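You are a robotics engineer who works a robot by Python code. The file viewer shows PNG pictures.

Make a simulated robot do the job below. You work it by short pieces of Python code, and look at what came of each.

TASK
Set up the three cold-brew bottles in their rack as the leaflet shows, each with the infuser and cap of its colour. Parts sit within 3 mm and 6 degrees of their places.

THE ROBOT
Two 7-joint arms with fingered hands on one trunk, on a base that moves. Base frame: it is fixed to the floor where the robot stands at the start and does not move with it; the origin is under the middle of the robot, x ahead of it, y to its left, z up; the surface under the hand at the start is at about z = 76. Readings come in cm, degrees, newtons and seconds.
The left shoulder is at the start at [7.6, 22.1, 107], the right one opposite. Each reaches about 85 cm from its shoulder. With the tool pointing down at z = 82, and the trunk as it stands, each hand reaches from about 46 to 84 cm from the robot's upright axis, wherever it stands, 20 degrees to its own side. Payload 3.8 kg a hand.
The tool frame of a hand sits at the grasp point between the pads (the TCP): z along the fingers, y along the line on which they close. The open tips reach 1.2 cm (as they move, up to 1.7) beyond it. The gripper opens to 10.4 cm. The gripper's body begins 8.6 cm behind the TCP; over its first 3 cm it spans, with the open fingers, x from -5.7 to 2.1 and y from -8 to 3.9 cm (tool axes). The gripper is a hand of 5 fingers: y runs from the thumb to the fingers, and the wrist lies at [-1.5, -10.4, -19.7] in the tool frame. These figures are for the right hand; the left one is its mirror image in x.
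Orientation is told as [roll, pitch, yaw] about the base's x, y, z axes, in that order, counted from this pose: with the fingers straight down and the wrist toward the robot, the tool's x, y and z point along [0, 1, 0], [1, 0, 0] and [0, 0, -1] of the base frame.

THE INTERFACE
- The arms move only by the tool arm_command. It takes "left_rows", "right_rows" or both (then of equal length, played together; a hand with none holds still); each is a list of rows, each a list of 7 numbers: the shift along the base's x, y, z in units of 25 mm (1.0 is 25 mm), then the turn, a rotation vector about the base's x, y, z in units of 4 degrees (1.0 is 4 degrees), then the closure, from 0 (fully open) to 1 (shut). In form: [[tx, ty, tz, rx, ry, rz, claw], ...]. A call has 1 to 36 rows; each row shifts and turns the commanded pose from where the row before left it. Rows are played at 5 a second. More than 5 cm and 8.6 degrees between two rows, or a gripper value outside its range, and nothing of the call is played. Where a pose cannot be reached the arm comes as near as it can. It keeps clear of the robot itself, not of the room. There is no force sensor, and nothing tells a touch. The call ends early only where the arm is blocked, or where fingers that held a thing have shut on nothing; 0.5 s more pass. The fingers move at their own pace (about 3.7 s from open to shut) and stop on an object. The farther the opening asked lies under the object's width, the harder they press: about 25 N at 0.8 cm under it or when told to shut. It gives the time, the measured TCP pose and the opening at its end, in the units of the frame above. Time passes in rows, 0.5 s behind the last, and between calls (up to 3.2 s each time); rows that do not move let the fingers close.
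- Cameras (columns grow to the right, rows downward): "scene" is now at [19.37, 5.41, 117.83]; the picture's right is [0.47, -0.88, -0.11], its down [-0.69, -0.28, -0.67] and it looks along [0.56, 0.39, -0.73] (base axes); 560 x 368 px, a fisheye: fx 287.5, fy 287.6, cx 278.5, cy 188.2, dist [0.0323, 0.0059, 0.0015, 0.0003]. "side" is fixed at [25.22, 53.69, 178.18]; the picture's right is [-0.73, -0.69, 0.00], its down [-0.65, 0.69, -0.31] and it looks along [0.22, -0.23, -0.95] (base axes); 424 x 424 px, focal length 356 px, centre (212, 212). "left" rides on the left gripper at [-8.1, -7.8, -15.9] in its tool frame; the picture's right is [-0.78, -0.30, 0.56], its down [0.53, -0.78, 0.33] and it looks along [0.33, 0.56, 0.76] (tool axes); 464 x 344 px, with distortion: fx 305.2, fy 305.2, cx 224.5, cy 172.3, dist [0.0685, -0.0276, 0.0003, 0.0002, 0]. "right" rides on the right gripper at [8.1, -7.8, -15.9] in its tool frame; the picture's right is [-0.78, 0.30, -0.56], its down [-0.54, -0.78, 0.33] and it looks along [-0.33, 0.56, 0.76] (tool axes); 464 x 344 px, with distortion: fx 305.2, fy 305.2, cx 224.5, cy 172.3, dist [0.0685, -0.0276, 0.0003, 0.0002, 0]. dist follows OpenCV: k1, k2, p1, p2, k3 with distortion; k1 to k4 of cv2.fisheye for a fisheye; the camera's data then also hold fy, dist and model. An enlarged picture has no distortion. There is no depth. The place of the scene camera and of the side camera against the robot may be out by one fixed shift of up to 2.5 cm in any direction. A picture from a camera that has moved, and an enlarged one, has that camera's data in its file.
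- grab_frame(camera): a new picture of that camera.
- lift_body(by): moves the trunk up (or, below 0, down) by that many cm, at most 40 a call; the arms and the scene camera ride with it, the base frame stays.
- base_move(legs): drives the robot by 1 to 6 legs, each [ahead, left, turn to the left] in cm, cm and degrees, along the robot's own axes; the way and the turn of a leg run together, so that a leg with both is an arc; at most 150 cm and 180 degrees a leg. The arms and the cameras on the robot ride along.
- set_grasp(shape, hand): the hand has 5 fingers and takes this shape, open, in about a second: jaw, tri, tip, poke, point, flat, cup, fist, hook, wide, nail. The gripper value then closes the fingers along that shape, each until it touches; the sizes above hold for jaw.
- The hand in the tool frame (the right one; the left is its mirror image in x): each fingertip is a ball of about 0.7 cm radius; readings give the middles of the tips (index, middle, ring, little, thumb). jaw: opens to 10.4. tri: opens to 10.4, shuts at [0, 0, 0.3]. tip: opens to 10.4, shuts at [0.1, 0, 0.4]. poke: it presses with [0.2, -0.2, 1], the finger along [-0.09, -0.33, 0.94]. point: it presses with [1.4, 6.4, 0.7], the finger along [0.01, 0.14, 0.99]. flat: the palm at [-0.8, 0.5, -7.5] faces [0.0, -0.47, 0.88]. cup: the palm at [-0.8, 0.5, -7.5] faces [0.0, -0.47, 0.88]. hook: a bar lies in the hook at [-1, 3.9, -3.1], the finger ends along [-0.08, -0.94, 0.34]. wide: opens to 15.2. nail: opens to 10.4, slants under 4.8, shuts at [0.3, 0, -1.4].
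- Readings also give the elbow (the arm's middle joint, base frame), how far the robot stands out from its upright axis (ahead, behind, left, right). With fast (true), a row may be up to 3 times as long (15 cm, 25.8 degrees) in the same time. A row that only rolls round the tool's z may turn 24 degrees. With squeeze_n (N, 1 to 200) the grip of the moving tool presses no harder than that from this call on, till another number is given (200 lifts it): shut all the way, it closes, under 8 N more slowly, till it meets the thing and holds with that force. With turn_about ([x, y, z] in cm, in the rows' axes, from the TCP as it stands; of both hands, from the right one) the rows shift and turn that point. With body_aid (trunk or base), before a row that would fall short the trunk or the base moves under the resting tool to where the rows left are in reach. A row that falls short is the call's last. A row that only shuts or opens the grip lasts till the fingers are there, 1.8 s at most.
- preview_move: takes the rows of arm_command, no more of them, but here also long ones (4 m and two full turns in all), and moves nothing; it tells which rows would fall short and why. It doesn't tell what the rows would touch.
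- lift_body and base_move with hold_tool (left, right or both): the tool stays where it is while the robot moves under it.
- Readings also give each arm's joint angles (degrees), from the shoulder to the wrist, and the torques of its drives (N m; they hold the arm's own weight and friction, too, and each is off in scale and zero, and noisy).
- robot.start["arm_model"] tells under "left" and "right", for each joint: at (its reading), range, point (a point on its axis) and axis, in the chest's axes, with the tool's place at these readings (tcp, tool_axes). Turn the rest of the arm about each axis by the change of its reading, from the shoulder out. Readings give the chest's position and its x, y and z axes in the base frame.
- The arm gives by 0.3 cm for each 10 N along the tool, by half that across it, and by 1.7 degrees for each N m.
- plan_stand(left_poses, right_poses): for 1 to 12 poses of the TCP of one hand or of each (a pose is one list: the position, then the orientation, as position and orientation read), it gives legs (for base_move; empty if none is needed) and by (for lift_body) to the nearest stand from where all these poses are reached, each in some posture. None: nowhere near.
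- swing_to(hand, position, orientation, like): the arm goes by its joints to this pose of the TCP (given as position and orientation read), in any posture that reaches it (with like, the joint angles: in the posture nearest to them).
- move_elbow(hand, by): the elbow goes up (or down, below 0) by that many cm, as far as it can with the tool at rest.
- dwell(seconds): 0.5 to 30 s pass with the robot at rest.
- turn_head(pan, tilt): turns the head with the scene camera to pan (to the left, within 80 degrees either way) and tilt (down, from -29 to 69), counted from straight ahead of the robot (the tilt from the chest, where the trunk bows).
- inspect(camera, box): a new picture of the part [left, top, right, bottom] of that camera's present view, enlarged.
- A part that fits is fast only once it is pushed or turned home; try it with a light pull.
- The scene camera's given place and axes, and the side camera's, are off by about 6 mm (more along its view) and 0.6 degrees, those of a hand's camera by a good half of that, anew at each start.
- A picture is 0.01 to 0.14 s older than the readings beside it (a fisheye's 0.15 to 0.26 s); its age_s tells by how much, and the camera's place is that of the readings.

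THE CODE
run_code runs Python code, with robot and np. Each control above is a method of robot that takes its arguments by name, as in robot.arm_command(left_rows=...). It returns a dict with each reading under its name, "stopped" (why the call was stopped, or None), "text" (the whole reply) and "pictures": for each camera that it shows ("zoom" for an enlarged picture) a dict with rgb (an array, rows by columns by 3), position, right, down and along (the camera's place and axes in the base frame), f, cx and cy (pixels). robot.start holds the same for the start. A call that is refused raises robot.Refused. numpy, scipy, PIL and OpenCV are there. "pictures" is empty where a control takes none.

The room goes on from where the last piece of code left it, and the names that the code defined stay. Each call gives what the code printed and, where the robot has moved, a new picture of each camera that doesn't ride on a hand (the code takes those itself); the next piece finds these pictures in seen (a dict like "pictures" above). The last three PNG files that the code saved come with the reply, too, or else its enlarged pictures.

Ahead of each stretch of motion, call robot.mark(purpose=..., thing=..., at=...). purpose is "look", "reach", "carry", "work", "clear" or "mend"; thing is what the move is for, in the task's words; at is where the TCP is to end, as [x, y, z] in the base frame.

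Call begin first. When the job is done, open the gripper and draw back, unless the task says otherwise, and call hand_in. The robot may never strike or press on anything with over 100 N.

Request:
begin()

```text
The code runs in /workdir/runs/start0.
time: 0.0
left_position: [33.95, 44.29, 98.9]
left_orientation: [0.0, 0.0, 0.0]
left_finger_gap: 10.41
left_shape: jaw
left_fingertips: [[-0.55, 5.84, 0.28], [1.08, 5.88, 0.36], [2.77, 5.99, 0.0], [4.28, 5.78, -1.92], [0.04, -5.94, 0.11]]
left_joint angles: [0.5, 51.7, 64.0, 132.0, 76.6, -110.9, 6.9]
left_joint torques: [3.41, 10.96, 3.97, 0.28, -0.14, 0.69, 0.04]
left_elbow: [5.22, 46.69, 91.01]
right_position: [46.04, 0.16, 107.19]
right_orientation: [0.0, 0.0, 0.0]
right_finger_gap: 10.36
right_shape: jaw
right_fingertips: [[0.59, 5.78, 0.33], [-1.11, 5.88, 0.41], [-2.82, 5.96, 0.07], [-4.32, 5.64, -1.91], [-0.02, -5.95, 0.19]]
right_joint angles: [113.5, 23.3, -64.7, 111.0, -109.4, 110.7, -101.4]
right_joint torques: [13.4, -0.08, 7.82, -1.5, -0.91, -0.24, -0.08]
right_elbow: [34.73, -31.06, 113.09]
trunk travel left (down, up): [-15.7, 29.9]
robot x, y, heading: [-0.12, -0.21, -0.1]
stands out: [53.6, 31.6, 52.9, 37.6]
chest position: [3.79, 0.01, 107.86]
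chest axes: [[0.9726, 0.0, -0.2324], [0.0, 1.0, -0.0001], [0.2324, 0.0001, 0.9726]]
head pan, tilt: [28.7, 35.8]
at 0 s; pictures: scene, side
```

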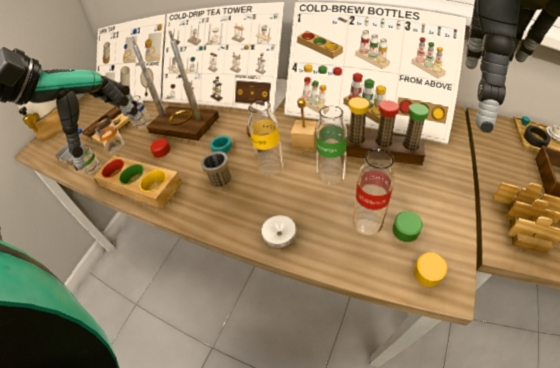

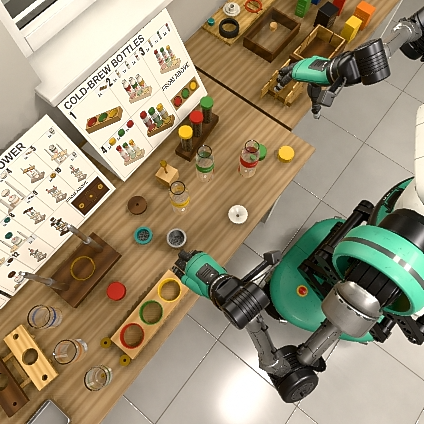

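```python
from PIL import Image
import cv2, json
def save(p,name,scale=1):
    im=Image.fromarray(p['rgb'])
    if scale!=1: im=im.resize((int(im.width*scale),int(im.height*scale)),Image.LANCZOS)
    im.save(name)
r=robot.inspect(camera='scene',box=[280,0,470,140]); z1=r['pictures']['zoom']; print(z1['rgb'].shape, {k:v for k,v in z1.items() if k!='rgb'})
save(z1,'a.png')
r=robot.inspect(camera='side',box=[50,10,220,180]); z2=r['pictures']['zoom']; save(z2,'b.png')
print(r['text'])
print(robot.start.keys())
print(robot.start['arm_model'])
for k,p in robot.start['pictures'].items(): print(k,{a:b for a,b in p.items() if a!='rgb'})
```

```text
(560, 560, 3) {'position': array([ 19.37,   5.41, 117.83]), 'right': array([ 0.4668, -0.8773, -0.1115]), 'down': array([-0.6876, -0.2808, -0.6696]), 'along': array([ 0.5561,  0.3892, -0.7344]), 'f': 619.9, 'cx': -3.5, 'cy': 608.8, 'age_s': 0.166}
2.49 times; it has an f, cx and cy of its own
dict_keys(['stopped', 'text', 'time', 'left_position', 'left_orientation', 'left_finger_gap', 'left_shape', 'left_fingertips', 'left_joint angles', 'left_joint torques', 'left_elbow', 'right_position', 'right_orientation', 'right_finger_gap', 'right_shape', 'right_fingertips', 'right_joint angles', 'right_joint torques', 'right_elbow', 'trunk travel left (down, up)', 'robot x, y, heading', 'stands out', 'chest position', 'chest axes', 'head pan, tilt', 'pictures', 'arm_model'])
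{'left': {'at': [0.54, 51.7, 64.03, 132.04, 76.64, -110.88, 6.88], 'range': [[-66.0, 170.0], [-23.0, 147.0], [-147.0, 147.0], [2.0, 144.0], [-164.0, 164.0], [-115.0, 115.0], [-172.0, 172.0]], 'point': [[3.97, 15.2, 0.02], [3.97, 22.1, 0.02], [4.02, 28.97, -5.41], [5.42, 46.67, -15.97], [9.6, 48.32, -6.04], [16.65, 45.83, 14.97], [20.89, 45.82, 11.47]], 'axis': [[0.0, -1.0, -0.0001], [1.0, 0.0, 0.0097], [-0.006, -0.7848, 0.6197], [0.9023, -0.2713, -0.3349], [-0.3161, 0.1118, -0.9421], [-0.0766, -0.9928, -0.0921], [-0.7709, 0.0003, 0.6369]], 'slides': [False, False, False, False, False, False, False], 'tcp': [31.39, 44.32, -1.79], 'tool_axes': [[0.0003, 1.0, -0.0002], [0.9726, -0.0002, 0.2324], [0.2324, -0.0002, -0.9726]]}, 'right': {'at': [113.46, 23.25, -64.75, 111.01, -109.39, 110.68, -101.36], 'range': [[-66.0, 170.0], [-23.0, 147.0], [-147.0, 147.0], [2.0, 144.0], [-164.0, 164.0], [-115.0, 115.0], [-172.0, 172.0]], 'point': [[3.97, -15.22, 0.02], [3.97, -22.12, 0.02], [11.35, -25.58, 3.22], [29.04, -31.19, 12.28], [29.91, -21.78, 17.71], [26.45, -1.32, 25.9], [30.69, -1.32, 22.39]], 'axis': [[0.0, -1.0, -0.0001], [0.3984, 0.0001, -0.9172], [0.8427, -0.3948, 0.366], [-0.5148, -0.392, 0.7624], [-0.155, 0.9172, 0.367], [-0.6245, 0.1969, -0.7558], [0.7709, 0.0, -0.6369]], 'slides': [False, False, False, False, False, False, False], 'tcp': [41.2, 0.18, 9.14], 'tool_axes': [[-0.0001, 1.0, -0.0001], [0.9726, 0.0001, 0.2324], [0.2324, 0.0, -0.9726]]}}
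scene {'position': array([ 19.37,   5.41, 117.83]), 'right': array([ 0.4668, -0.8773, -0.1115]), 'down': array([-0.6876, -0.2808, -0.6696]), 'along': array([ 0.5561,  0.3892, -0.7344]), 'f': 287.5, 'cx': 278.5, 'cy': 188.2, 'fy': 287.6, 'dist': array([0.0323, 0.0059, 0.0015, 0.0003]), 'model': 'fisheye', 'age_s': 0.166}
right {'position': array([ 38.11,   8.4 , 123.  ]), 'right': array([ 0.2971, -0.7751,  0.5576]), 'down': array([-0.776 , -0.5363, -0.3321]), 'along': array([ 0.5564, -0.334 , -0.7608]), 'f': 305.2, 'cx': 224.5, 'cy': 172.3, 'fy': 305.2, 'dist': array([ 0.0685, -0.0276,  0.0003,  0.0002,  0.    ]), 'model': 'radial', 'age_s': 0.028}
left {'position': array([ 26.22,  36.15, 115.04]), 'right': array([-0.2974, -0.7765, -0.5554]), 'down': array([-0.777 ,  0.5349, -0.3318]), 'along': array([ 0.5547,  0.3329, -0.7625]), 'f': 305.2, 'cx': 224.5, 'cy': 172.3, 'fy': 305.2, 'dist': array([ 0.0685, -0.0276,  0.0003,  0.0002,  0.    ]), 'model': 'radial', 'age_s': 0.046}
side {'position': array([ 25.22,  53.69, 178.18]), 'right': array([-0.7264, -0.6873,  0.    ]), 'down': array([-0.6525,  0.6896, -0.3142]), 'along': array([ 0.216 , -0.2282, -0.9494]), 'f': 355.6, 'cx': 212.0, 'cy': 212.0, 'age_s': 0.046}
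at 0 s; pictures: a.png, b.png
```

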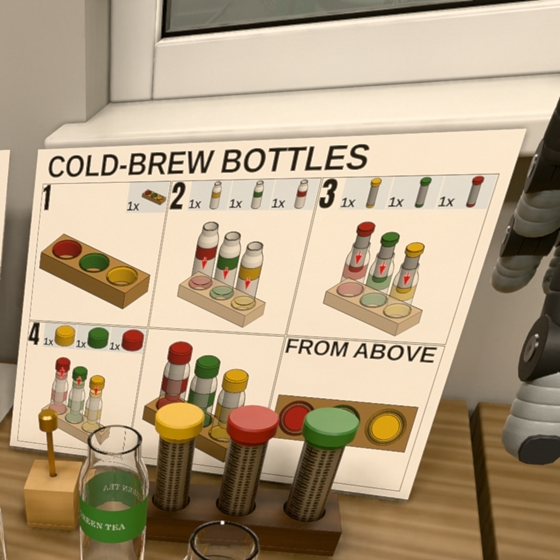

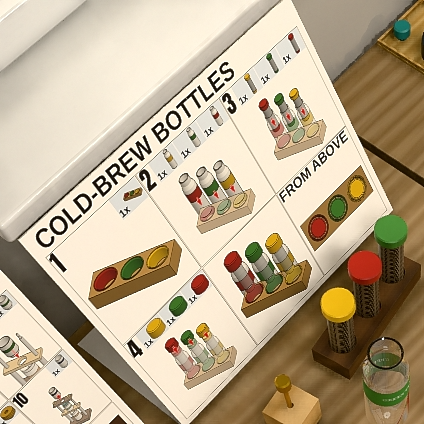

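```python
def zoom(cam,box,name=None,scale=1):
    r=robot.inspect(camera=cam,box=list(box)); z=r['pictures']['zoom']
    if name: save(z,name,scale)
    return z
z=zoom('scene',[340,10,410,75],'a.png',1.5)
z=zoom('scene',[395,15,465,80],'b.png',1.5)
z=zoom('side',[100,110,170,180],'c.png',2)
```

```text
at 0 s; pictures: a.png, b.png, c.png
```

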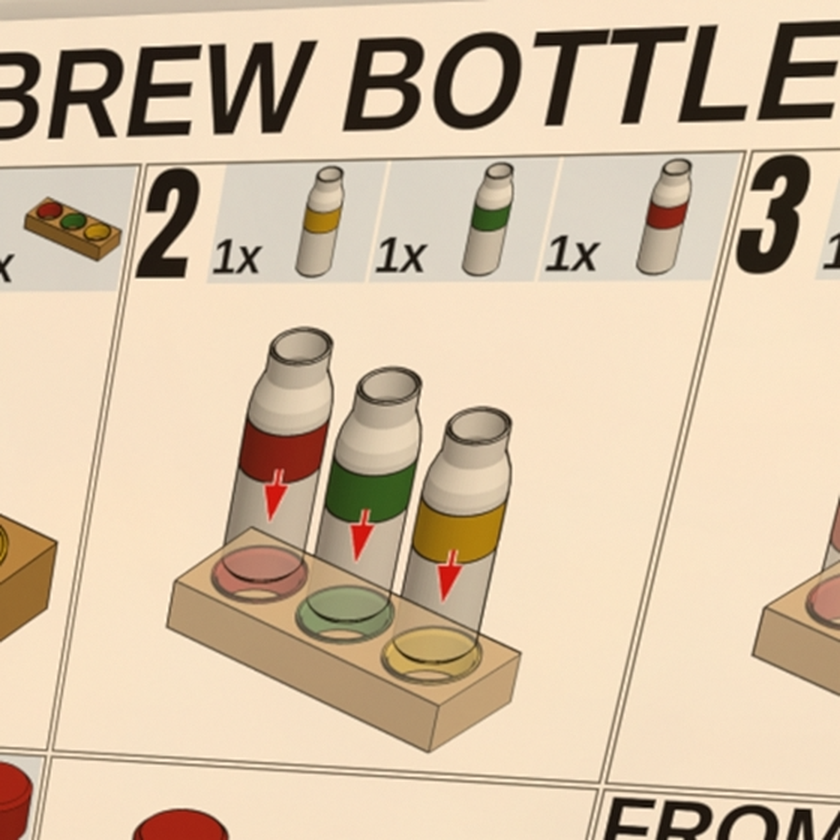

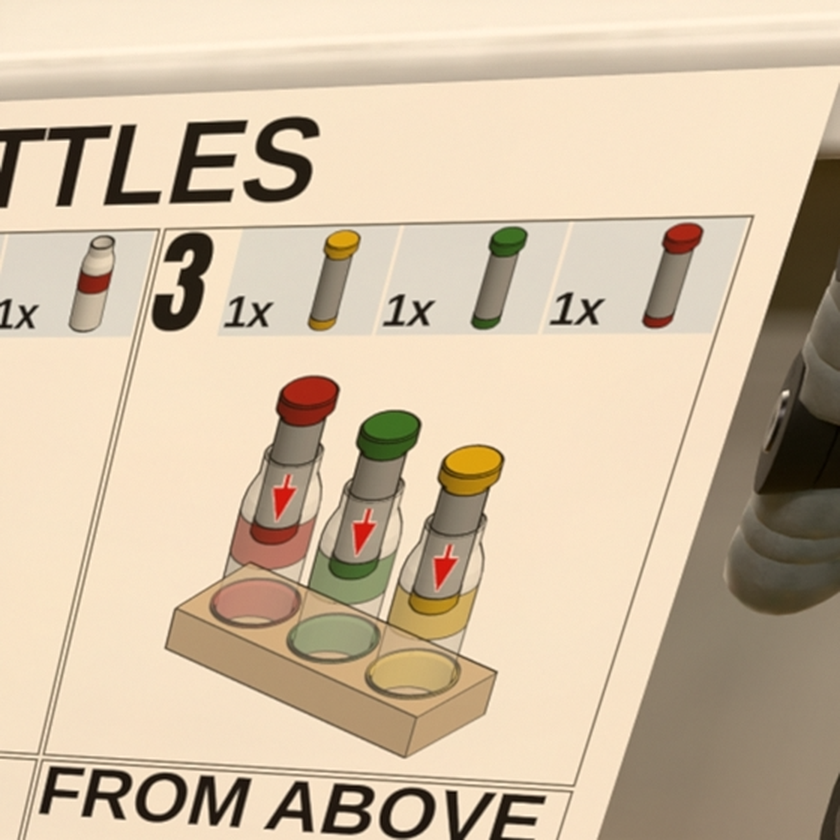

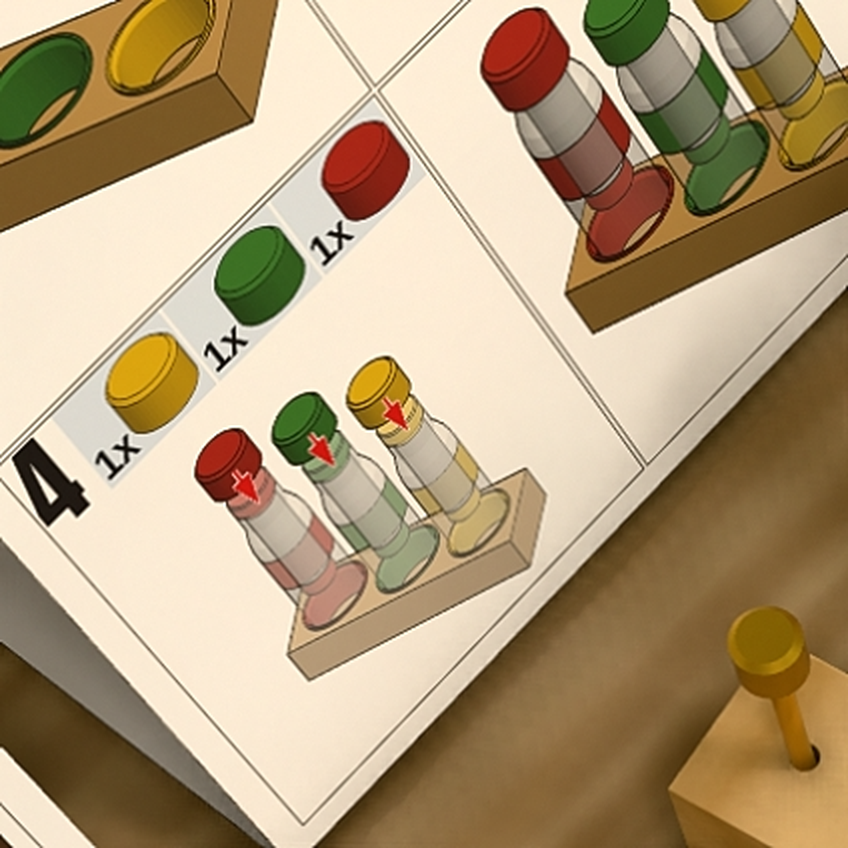

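```python
z=zoom('side',[160,80,320,240],'a.png',2)
z=zoom('side',[70,220,230,380],'b.png',2)
L0=robot.grab_frame(camera='left')['pictures']['left']; R0=robot.grab_frame(camera='right')['pictures']['right']
Image.fromarray(np.vstack([L0['rgb'],R0['rgb']])).resize((928,1376),Image.LANCZOS).save('c.png')
```

```text
at 0 s; pictures: a.png, b.png, c.png
```

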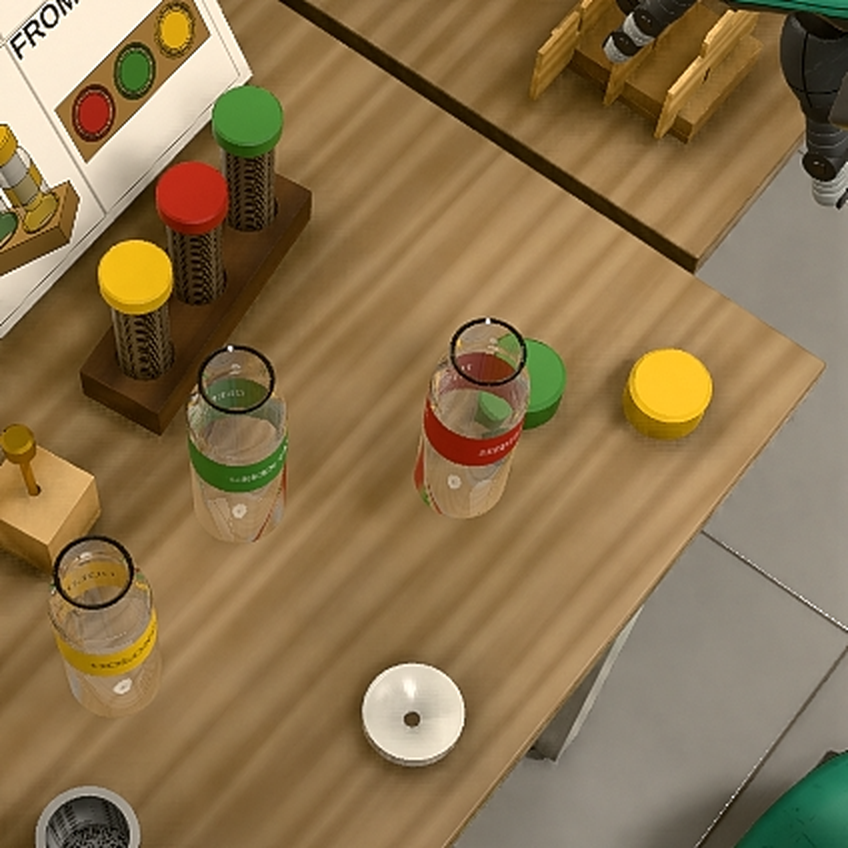

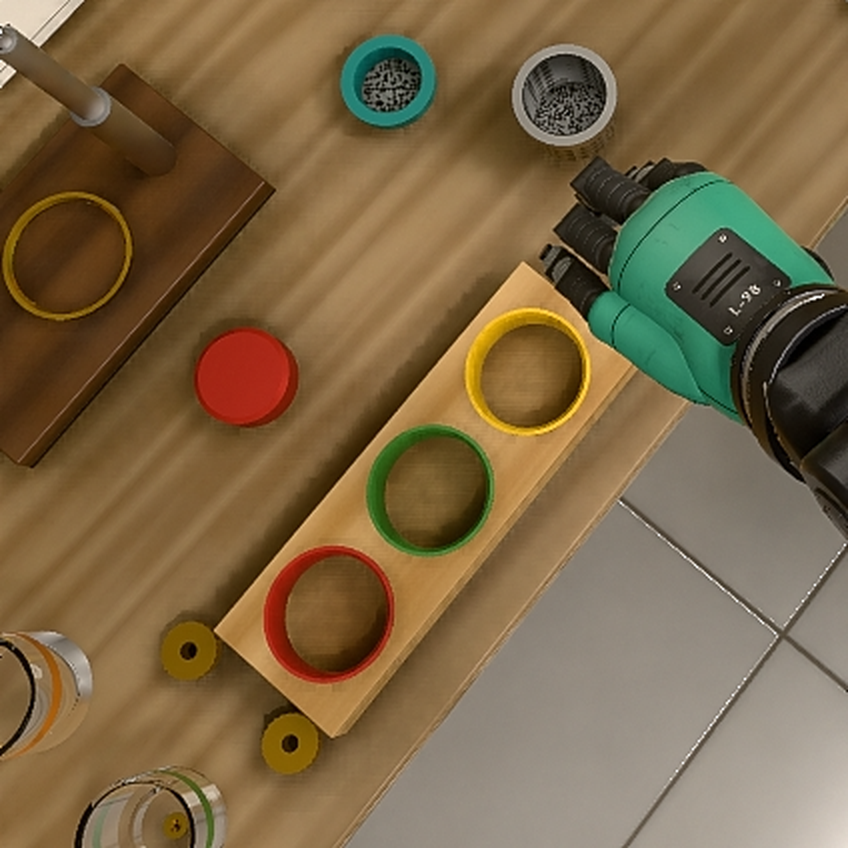

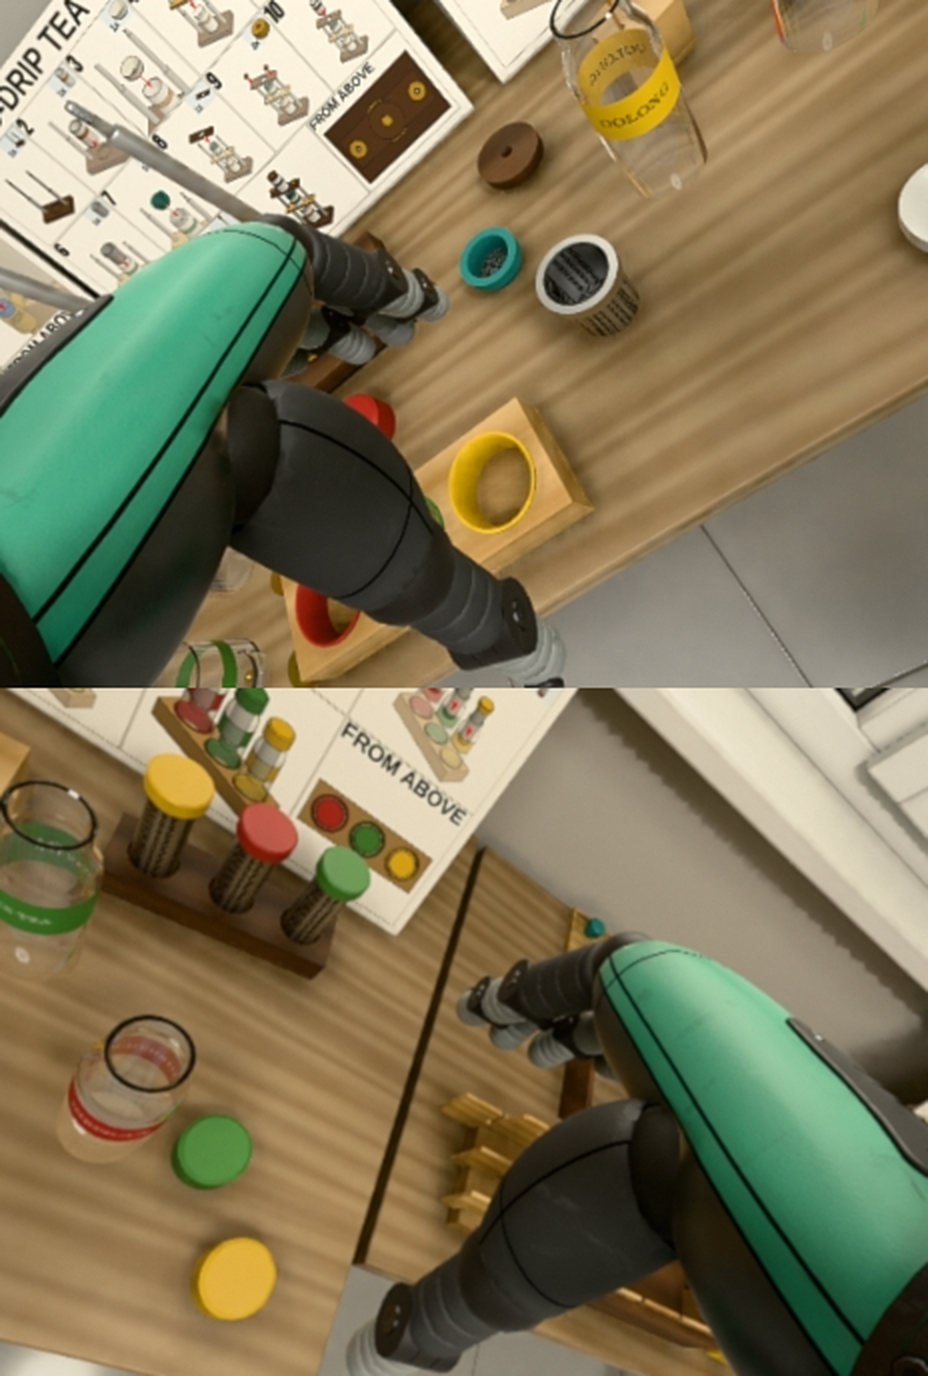

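```python
from scipy.spatial.transform import Rotation as Rot
from scipy.optimize import least_squares
def Kof(p): return np.array([[p['f'],0,p['cx']],[0,p.get('fy',p['f']),p['cy']],[0,0,1.]])
def Rof(p):
    M=np.array([p['right'],p['down'],p['along']],float).T
    u,s,vt=np.linalg.svd(M); return u@vt
def ray(p,uv):
    uv=np.array(uv,float).reshape(-1,1,2); K=Kof(p)
    m=p.get('model')
    if m=='fisheye': n=cv2.fisheye.undistortPoints(uv,K,np.array(p['dist'],float)).reshape(-1,2)
    elif m=='radial': n=cv2.undistortPoints(uv,K,np.array(p['dist'],float)).reshape(-1,2)
    else: n=(uv.reshape(-1,2)-K[:2,2])/[K[0,0],K[1,1]]
    d=np.c_[n,np.ones(len(n))]@Rof(p).T
    d/=np.linalg.norm(d,axis=1)[:,None]
    return d if len(d)>1 else d[0]
def proj(p,X):
    X=np.array(X,float).reshape(-1,3); c=(X-p['position'])@Rof(p); K=Kof(p); m=p.get('model')
    if m=='fisheye': uv=cv2.fisheye.projectPoints(c.reshape(-1,1,3),np.zeros(3),np.zeros(3),K,np.array(p['dist'],float))[0].reshape(-1,2)
    elif m=='radial': uv=cv2.projectPoints(c,np.zeros(3),np.zeros(3),K,np.array(p['dist'],float))[0].reshape(-1,2)
    else: uv=c[:,:2]/c[:,2:]*[K[0,0],K[1,1]]+K[:2,2]
    return uv if len(uv)>1 else uv[0]
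def onz(p,uv,z):
    d=np.atleast_2d(ray(p,uv)); t=(z-p['position'][2])/d[:,2]; X=p['position']+d*t[:,None]
    return X if len(X)>1 else X[0]
def tri(obs):
    A=np.zeros((3,3));b=np.zeros(3)
    for p,uv in obs:
        d=ray(p,uv);M=np.eye(3)-np.outer(d,d);A+=M;b+=M@p['position']
    X=np.linalg.solve(A,b)
    return X,[round(float(np.linalg.norm(np.cross(X-p['position'],ray(p,uv)))),2) for p,uv in obs]
np.set_printoptions(precision=2,suppress=True,linewidth=160)
P0=robot.start['pictures']; SC=P0['scene']; SD=P0['side']
def sa(u,v): return (160+u/848*160,80+v/848*160)
def sb(u,v): return (70+u/848*160,220+v/848*160)
def rr(u,v): return (u/2,(v-688)/2)
def ll(u,v): return (u/2,v/2)
feats={
'bR':[(SC,(379,159)),(SD,sa(488,352)),(R0,rr(149,1053))],
'bG':[(SC,(332,112)),(SD,sa(237,379)),(R0,rr(48,815))],
'bY':[(SC,(259,106)),(SD,sa(93,572))],
'iY':[(SC,(358,103)),(SD,sa(136,272)),(R0,rr(180,782))],
'iR':[(SC,(388,106)),(SD,sa(192,194)),(R0,rr(270,828))],
'iG':[(SC,(419,109)),(SD,sa(247,116)),(R0,rr(346,871))],
'cG':[(SC,(409,223)),(R0,rr(215,1149))],
'cY':[(SC,(431,267)),(SD,sa(670,385)),(R0,rr(237,1277))],
'cR':[(SC,(159,145)),(SD,sb(243,378))],
'hY':[(SC,(153,180)),(SD,sb(528,372)),(L0,ll(492,482))],
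'hG':[(SC,(131,173)),(SD,sb(430,490))],
'hR':[(SC,(112,167)),(SD,sb(329,614))],
'teal':[(SC,(221,143)),(SD,sb(387,81)),(L0,ll(490,259))],
'grey':[(SC,(215,161)),(SD,sb(565,95)),(L0,ll(577,275))],
'white':[(SC,(279,230)),(SD,sa(414,712))],
}
rough={}
for k,o in feats.items():
    X,e=tri(o); rough[k]=X; print(k,X,e)
```

```text
bR [50.96  9.61 89.12] [0.68, 0.78, 0.5]
bG [59.52 20.23 89.52] [0.72, 0.72, 0.24]
bY [57.04 33.57 89.89] [0.45, 0.45]
iY [69.53 17.98 86.23] [0.65, 0.82, 0.39]
iR [70.92 11.99 86.21] [0.66, 1.04, 0.51]
iG [72.14  5.9  86.32] [0.88, 1.21, 0.51]
cG [51.14  2.12 77.73] [0.1, 0.1]
cY [45.26 -3.57 74.74] [0.72, 0.95, 0.72]
cR [52.23 64.75 76.09] [0.3, 0.3]
hY [41.22 53.79 77.68] [0.25, 0.52, 0.72]
hG [40.38 61.8  77.91] [0.1, 0.1]
hR [39.64 69.4  78.14] [0.06, 0.06]
teal [58.77 47.61 76.18] [0.07, 0.97, 1.03]
grey [50.07 41.69 79.64] [0.08, 0.99, 1.06]
white [42.8  23.6  74.43] [0.36, 0.36]
at 0 s; pictures: none, as the robot has not moved
```

```python
CAM={'scene':SC,'side':SD,'left':L0,'right':R0}
def zoom_px(cam,uv,half):
    H,W=CAM[cam]['rgb'].shape[:2]
    u=min(max(uv[0],half),W-half); v=min(max(uv[1],half),H-half)
    return zoom(cam,[int(round(u-half)),int(round(v-half)),int(round(u+half)),int(round(v+half))])
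def mosaic(zs,name,cols=3,size=460,labels=None):
    rows=(len(zs)+cols-1)//cols
    M=np.zeros((rows*size,cols*size,3),np.uint8)
    for i,z in enumerate(zs):
        im=z['rgb'] if isinstance(z,dict) else z
        im=cv2.resize(im,(size,size),interpolation=cv2.INTER_CUBIC)
        if labels: cv2.putText(im,str(labels[i]),(5,20),0,0.6,(0,0,255),2)
        M[(i//cols)*size:(i//cols+1)*size,(i%cols)*size:(i%cols+1)*size]=im
    Image.fromarray(M).save(name)
Z={}
nm={id(SC):'scene',id(SD):'side',id(L0):'left',id(R0):'right'}
feats['cG'].append((SD,sa(527,375)))
for k,o in feats.items():
    for p,uv in o:
        c=nm[id(p)]
        Z[k,c]=zoom_px(c,uv,{'scene':30,'side':20,'left':36,'right':36}[c])
for c,n in (('scene','a.png'),('side','b.png')):
    ks=[k for k in Z if k[1]==c]; mosaic([Z[k] for k in ks],n,cols=4,size=350,labels=[k[0] for k in ks])
ks=[k for k in Z if k[1] in('left','right')]; mosaic([Z[k] for k in ks],'c.png',cols=4,size=350,labels=[k[0] for k in ks])
for k in [('bR','scene'),('bR','side'),('bR','right')]: print(Z[k]['rgb'].shape,{a:b for a,b in Z[k].items() if a!='rgb'})
```

```text
(560, 560, 3) {'position': array([ 19.37,   5.41, 117.83]), 'right': array([ 0.47, -0.88, -0.11]), 'down': array([-0.69, -0.28, -0.67]), 'along': array([ 0.56,  0.39, -0.73]), 'f': 2089.0, 'cx': -493.5, 'cy': 508.9, 'age_s': 0.166}
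(424, 424, 3) {'position': array([ 25.22,  53.69, 178.18]), 'right': array([-0.73, -0.69,  0.  ]), 'down': array([-0.65,  0.69, -0.31]), 'along': array([ 0.22, -0.23, -0.95]), 'f': 3769.5, 'cx': -212.0, 'cy': 911.6, 'age_s': 0.046}
(348, 464, 3) {'position': array([ 38.11,   8.4 , 123.  ]), 'right': array([ 0.3 , -0.78,  0.56]), 'down': array([-0.78, -0.54, -0.33]), 'along': array([ 0.56, -0.33, -0.76]), 'f': 1490.0, 'cx': 954.6, 'cy': 127.2, 'age_s': 0.028}
at 0 s; pictures: a.png, b.png, c.png
```

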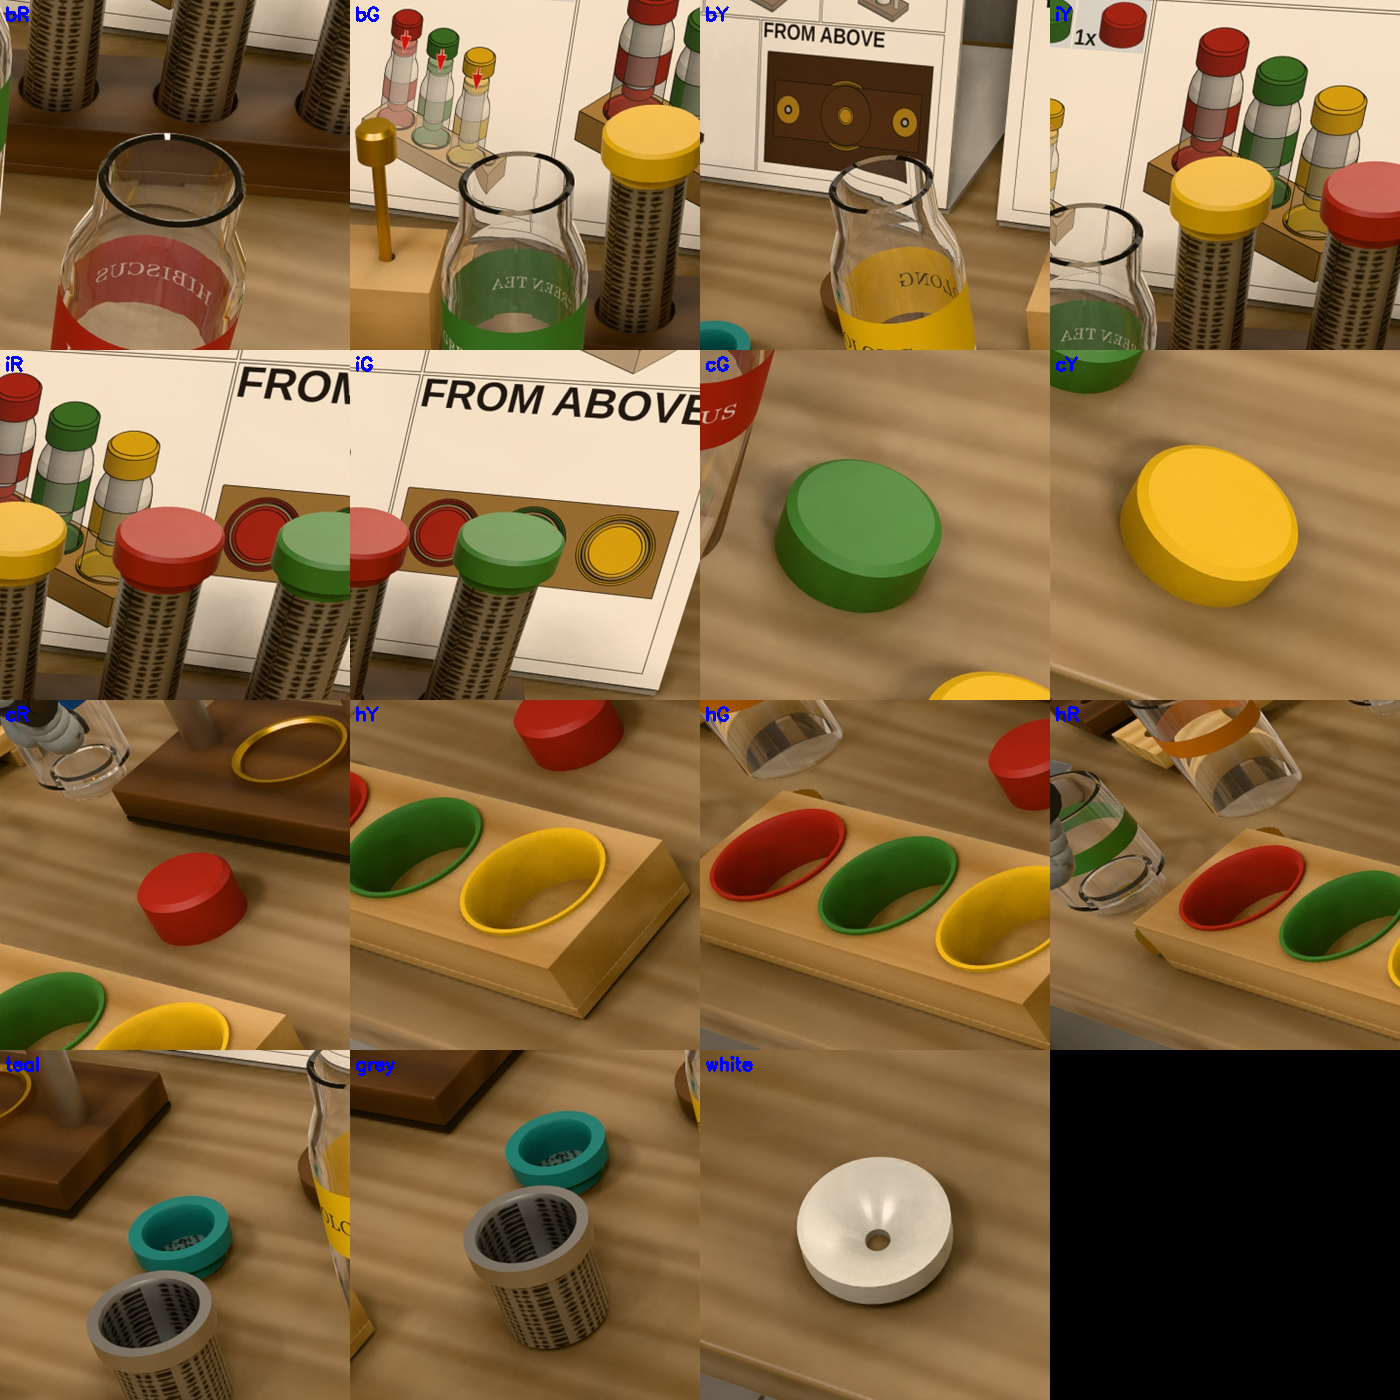

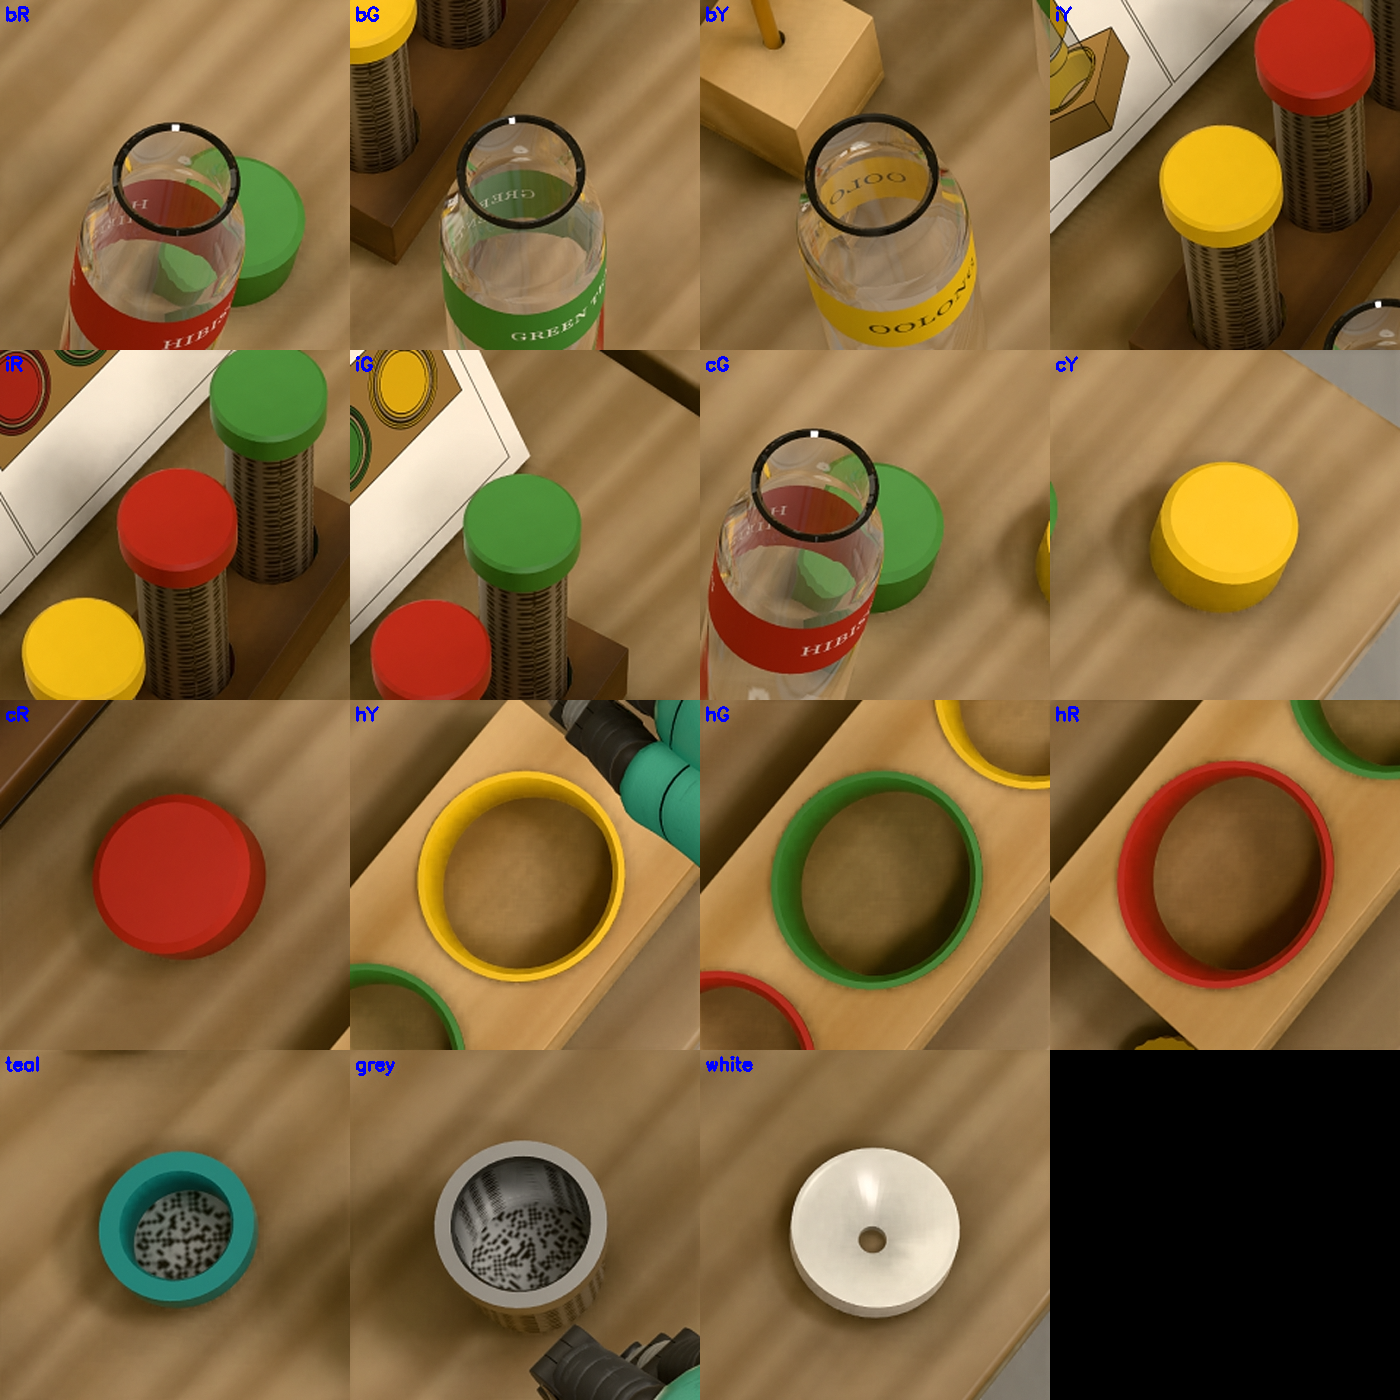

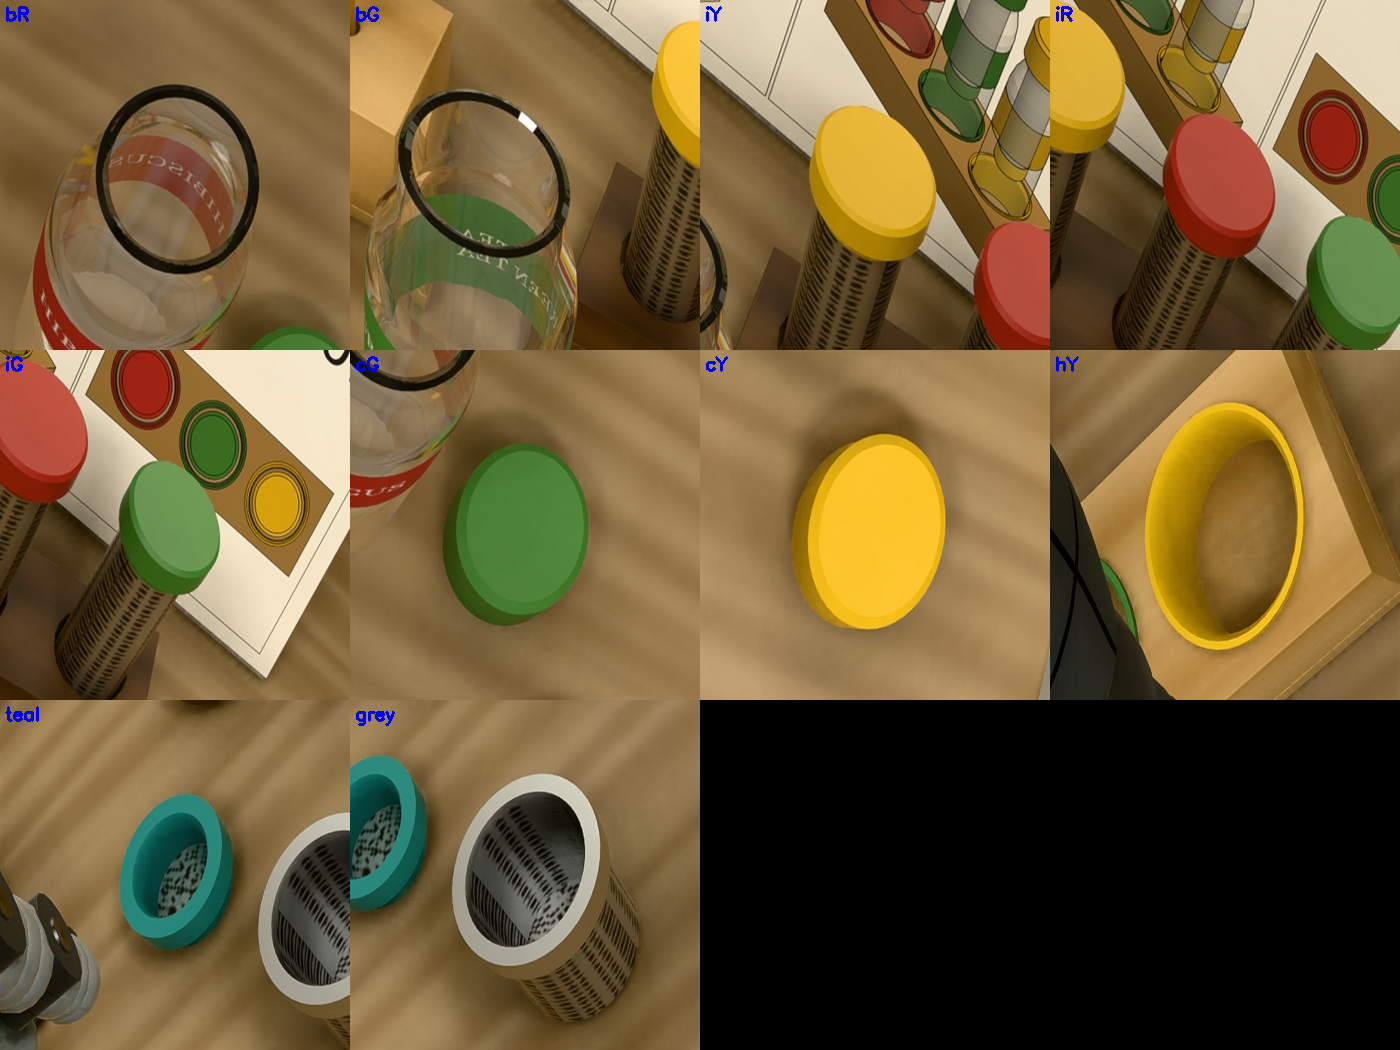

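```python
from scipy.ndimage import map_coordinates, gaussian_filter
from scipy.spatial import ConvexHull
TH=np.linspace(0,2*np.pi,120,endpoint=False)
def solid(c,prof,tilt=(0,0)):
    pts=np.vstack([np.c_[r*np.cos(TH),r*np.sin(TH),np.full(len(TH),dz)] for dz,r in prof])
    if tilt[0] or tilt[1]: pts=Rot.from_rotvec(np.radians([tilt[0],tilt[1],0])).apply(pts)
    return pts+np.array(c)
def featim(rgb,kind):
    f=rgb.astype(float); R,G,B=f[...,0],f[...,1],f[...,2]; S=R+G+B+15
    if kind=='R': o=(R-1.6*G)/S*300
    elif kind=='G': o=(G-R)/S*400
    elif kind=='Y': o=(G-2*B)/S*400
    elif kind=='T': o=(B-R)/S*300
    elif kind=='W': o=B
    elif kind=='D': o=-np.minimum(f.mean(2),120)
    elif kind=='L': o=np.minimum(f.mean(2),120)
    return gaussian_filter(o,0.8)
def hull_samples(uv,N=72):
    h=uv[ConvexHull(uv).vertices]; h2=np.roll(h,-1,0); d=h2-h; L=np.linalg.norm(d,axis=1); cs=np.r_[0,np.cumsum(L)]
    s=(np.arange(N)+.5)/N*cs[-1]; i=np.searchsorted(cs,s)-1
    p=h[i]+d[i]*((s-cs[i])/L[i])[:,None]; n=np.c_[d[i,1],-d[i,0]]/L[i][:,None]
    if np.mean(np.sum(n*(p-h.mean(0)),1))<0: n=-n
    return p,n
def edges(pic,X,kind,w,N=72,thr=4,uv=None):
    F=pic.setdefault('_f',{})
    if kind not in F: F[kind]=featim(pic['rgb'],kind)
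    im=F[kind]; p,n=hull_samples(proj(pic,X) if uv is None else uv,N)
    t=np.arange(-w,w+.01,.25); q=p[:,None]+n[:,None]*t[None,:,None]
    v=map_coordinates(im,[q[...,1]-PO,q[...,0]-PO],order=1,mode='nearest')
    g=-np.gradient(gaussian_filter(v,(0,2)),.25,axis=1); j=g.argmax(1)
    e=q[np.arange(N),j]; H,W=im.shape
    ok=(g.max(1)>thr)&(j>1)&(j<len(t)-2)&(e[:,0]>2)&(e[:,1]>2)&(e[:,0]<W-2)&(e[:,1]<H-2)
    return e[ok],n[ok]
PO=0.5
def sres(pic,X,e,n):
    uv=proj(pic,X); return np.sum(e*n,1)-(n@uv.T).max(1)
def draw(pic,Xs=(),es=(),sc=2,hull=True):
    im=cv2.resize(pic['rgb'],None,fx=sc,fy=sc,interpolation=cv2.INTER_CUBIC)
    for X in Xs:
        uv=np.atleast_2d(proj(pic,X))*sc
        if hull and len(uv)>10: cv2.polylines(im,[np.round((uv[ConvexHull(uv).vertices]-.5)*16).astype(np.int32)],True,(0,255,255),1,cv2.LINE_AA,4)
        else:
            for u in uv: cv2.circle(im,(int(u[0]),int(u[1])),1 if len(uv)>10 else 3,(0,255,255),-1)
    for e in es:
        for u in e*sc: cv2.circle(im,(int(u[0]),int(u[1])),2,(255,0,255),-1)
    return im
PROF={'b':lambda:[(0,2.0)],'c':lambda:[(0,2.2),(-.25,2.48),(-2.5,2.48)],'h':lambda:[(0,3.3)],'i':lambda:[(0,2.0),(-.2,2.2),(-1.3,2.2)],'t':lambda:[(0,2.5),(-.8,2.5)],'g':lambda:[(0,2.7)],'w':lambda:[(0,2.9),(-1,2.9)]}
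def kindof(k): return {'b':'D','t':'T','g':'W','w':'W'}.get(k[0]) or k[1]
def fit1(pic,c0,prof,kind,ws=(22,12,6,4),zfix=False):
    c=np.array(c0,float)
    for it,w in enumerate(ws):
        e,n=edges(pic,solid(c,prof),kind,w)
        c0_=c.copy()
        c=least_squares(lambda c:np.r_[sres(pic,solid(c,prof),e,n),(c[2]-c0[2])*(100 if zfix else .5)],c,loss='cauchy',f_scale=max(.7,w/8)).x
    r=sres(pic,solid(c,prof),e,n); ok=abs(r)<2.5
    return c,e[ok],n[ok],r[ok]
E={};ims={}
for k,o in feats.items():
    for p,uv in o:
        c=nm[id(p)]; pic=Z[k,c]; c0=onz(p,uv,rough[k][2]); prof=PROF[k[0]]()
        cc,e,n,r=fit1(pic,c0,prof,kindof(k)); E[k,c]=(e,n)
        ims[k,c]=draw(pic,[solid(cc,prof)],[e]); print(k,c,cc,len(e),r.std().round(2))
for c,n in (('scene','a.png'),('side','b.png')):
    ks=[k for k in Z if k[1]==c]; mosaic([ims[k] for k in ks],n,cols=4,size=350,labels=[k[0] for k in ks])
ks=[k for k in Z if k[1] in('left','right')]; mosaic([ims[k] for k in ks],'c.png',cols=4,size=350,labels=[k[0] for k in ks])
```

```text
bR scene [49.5   9.06 91.32] 62 0.68
bR side [50.  11.5 91.3] 72 0.26
bR right [49.8   9.01 91.69] 72 0.16
bG scene [57.84 19.22 91.36] 66 0.57
bG side [58.31 21.67 91.47] 65 0.22
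bG right [58.38 19.32 91.19] 62 1.05
bY scene [55.72 32.   91.13] 50 0.77
bY side [55.98 34.28 91.73] 72 0.19
iY scene [71.6  17.92 85.96] 64 1.0
iY side [70.81 17.34 82.64] 65 0.5
iY right [70.07 17.63 85.93] 57 0.9
iR scene [73.82 11.76 85.45] 56 0.6
iR side [73.46 10.01 79.78] 68 1.03
iR right [72.1  11.59 85.15] 70 1.04
iG scene [74.57  5.41 85.86] 49 0.71
iG side [75.09  3.52 79.29] 72 0.44
iG right [73.87  5.26 84.74] 57 0.77
cG scene [50.93  2.07 78.32] 72 0.38
cG right [51.08  2.19 78.29] 72 0.35
cG side [50.95  5.34 79.46] 52 1.09
cY scene [44.02 -3.36 78.54] 71 0.62
cY side [44.57 -0.94 77.82] 71 0.64
cY right [44.28 -3.22 78.71] 70 0.99
cR scene [51.2  62.46 77.98] 72 0.52
cR side [51.68 64.64 77.95] 72 0.38
hY scene [40.25 52.12 79.22] 72 0.77
hY side [40.91 54.2  77.94] 72 0.45
hY left [40.76 52.2  79.92] 72 0.44
hG scene [39.69 59.89 78.98] 72 0.87
hG side [40.4  61.89 77.  ] 72 0.22
hR scene [38.93 67.04 79.18] 70 0.84
hR side [39.71 69.54 77.32] 72 0.34
teal scene [55.73 44.48 79.47] 59 0.99
teal side [56.62 48.66 81.22] 70 0.5
teal left [56.32 45.78 80.21] 59 0.92
grey scene [48.03 39.6  82.1 ] 66 0.29
grey side [48.71 43.02 83.44] 72 0.15
grey left [48.6  40.41 82.94] 72 0.17
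white scene [44.16 24.26 73.28] 38 1.04
white side [43.04 22.89 71.79] 56 1.17
at 0 s; pictures: a.png, b.png, c.png
```

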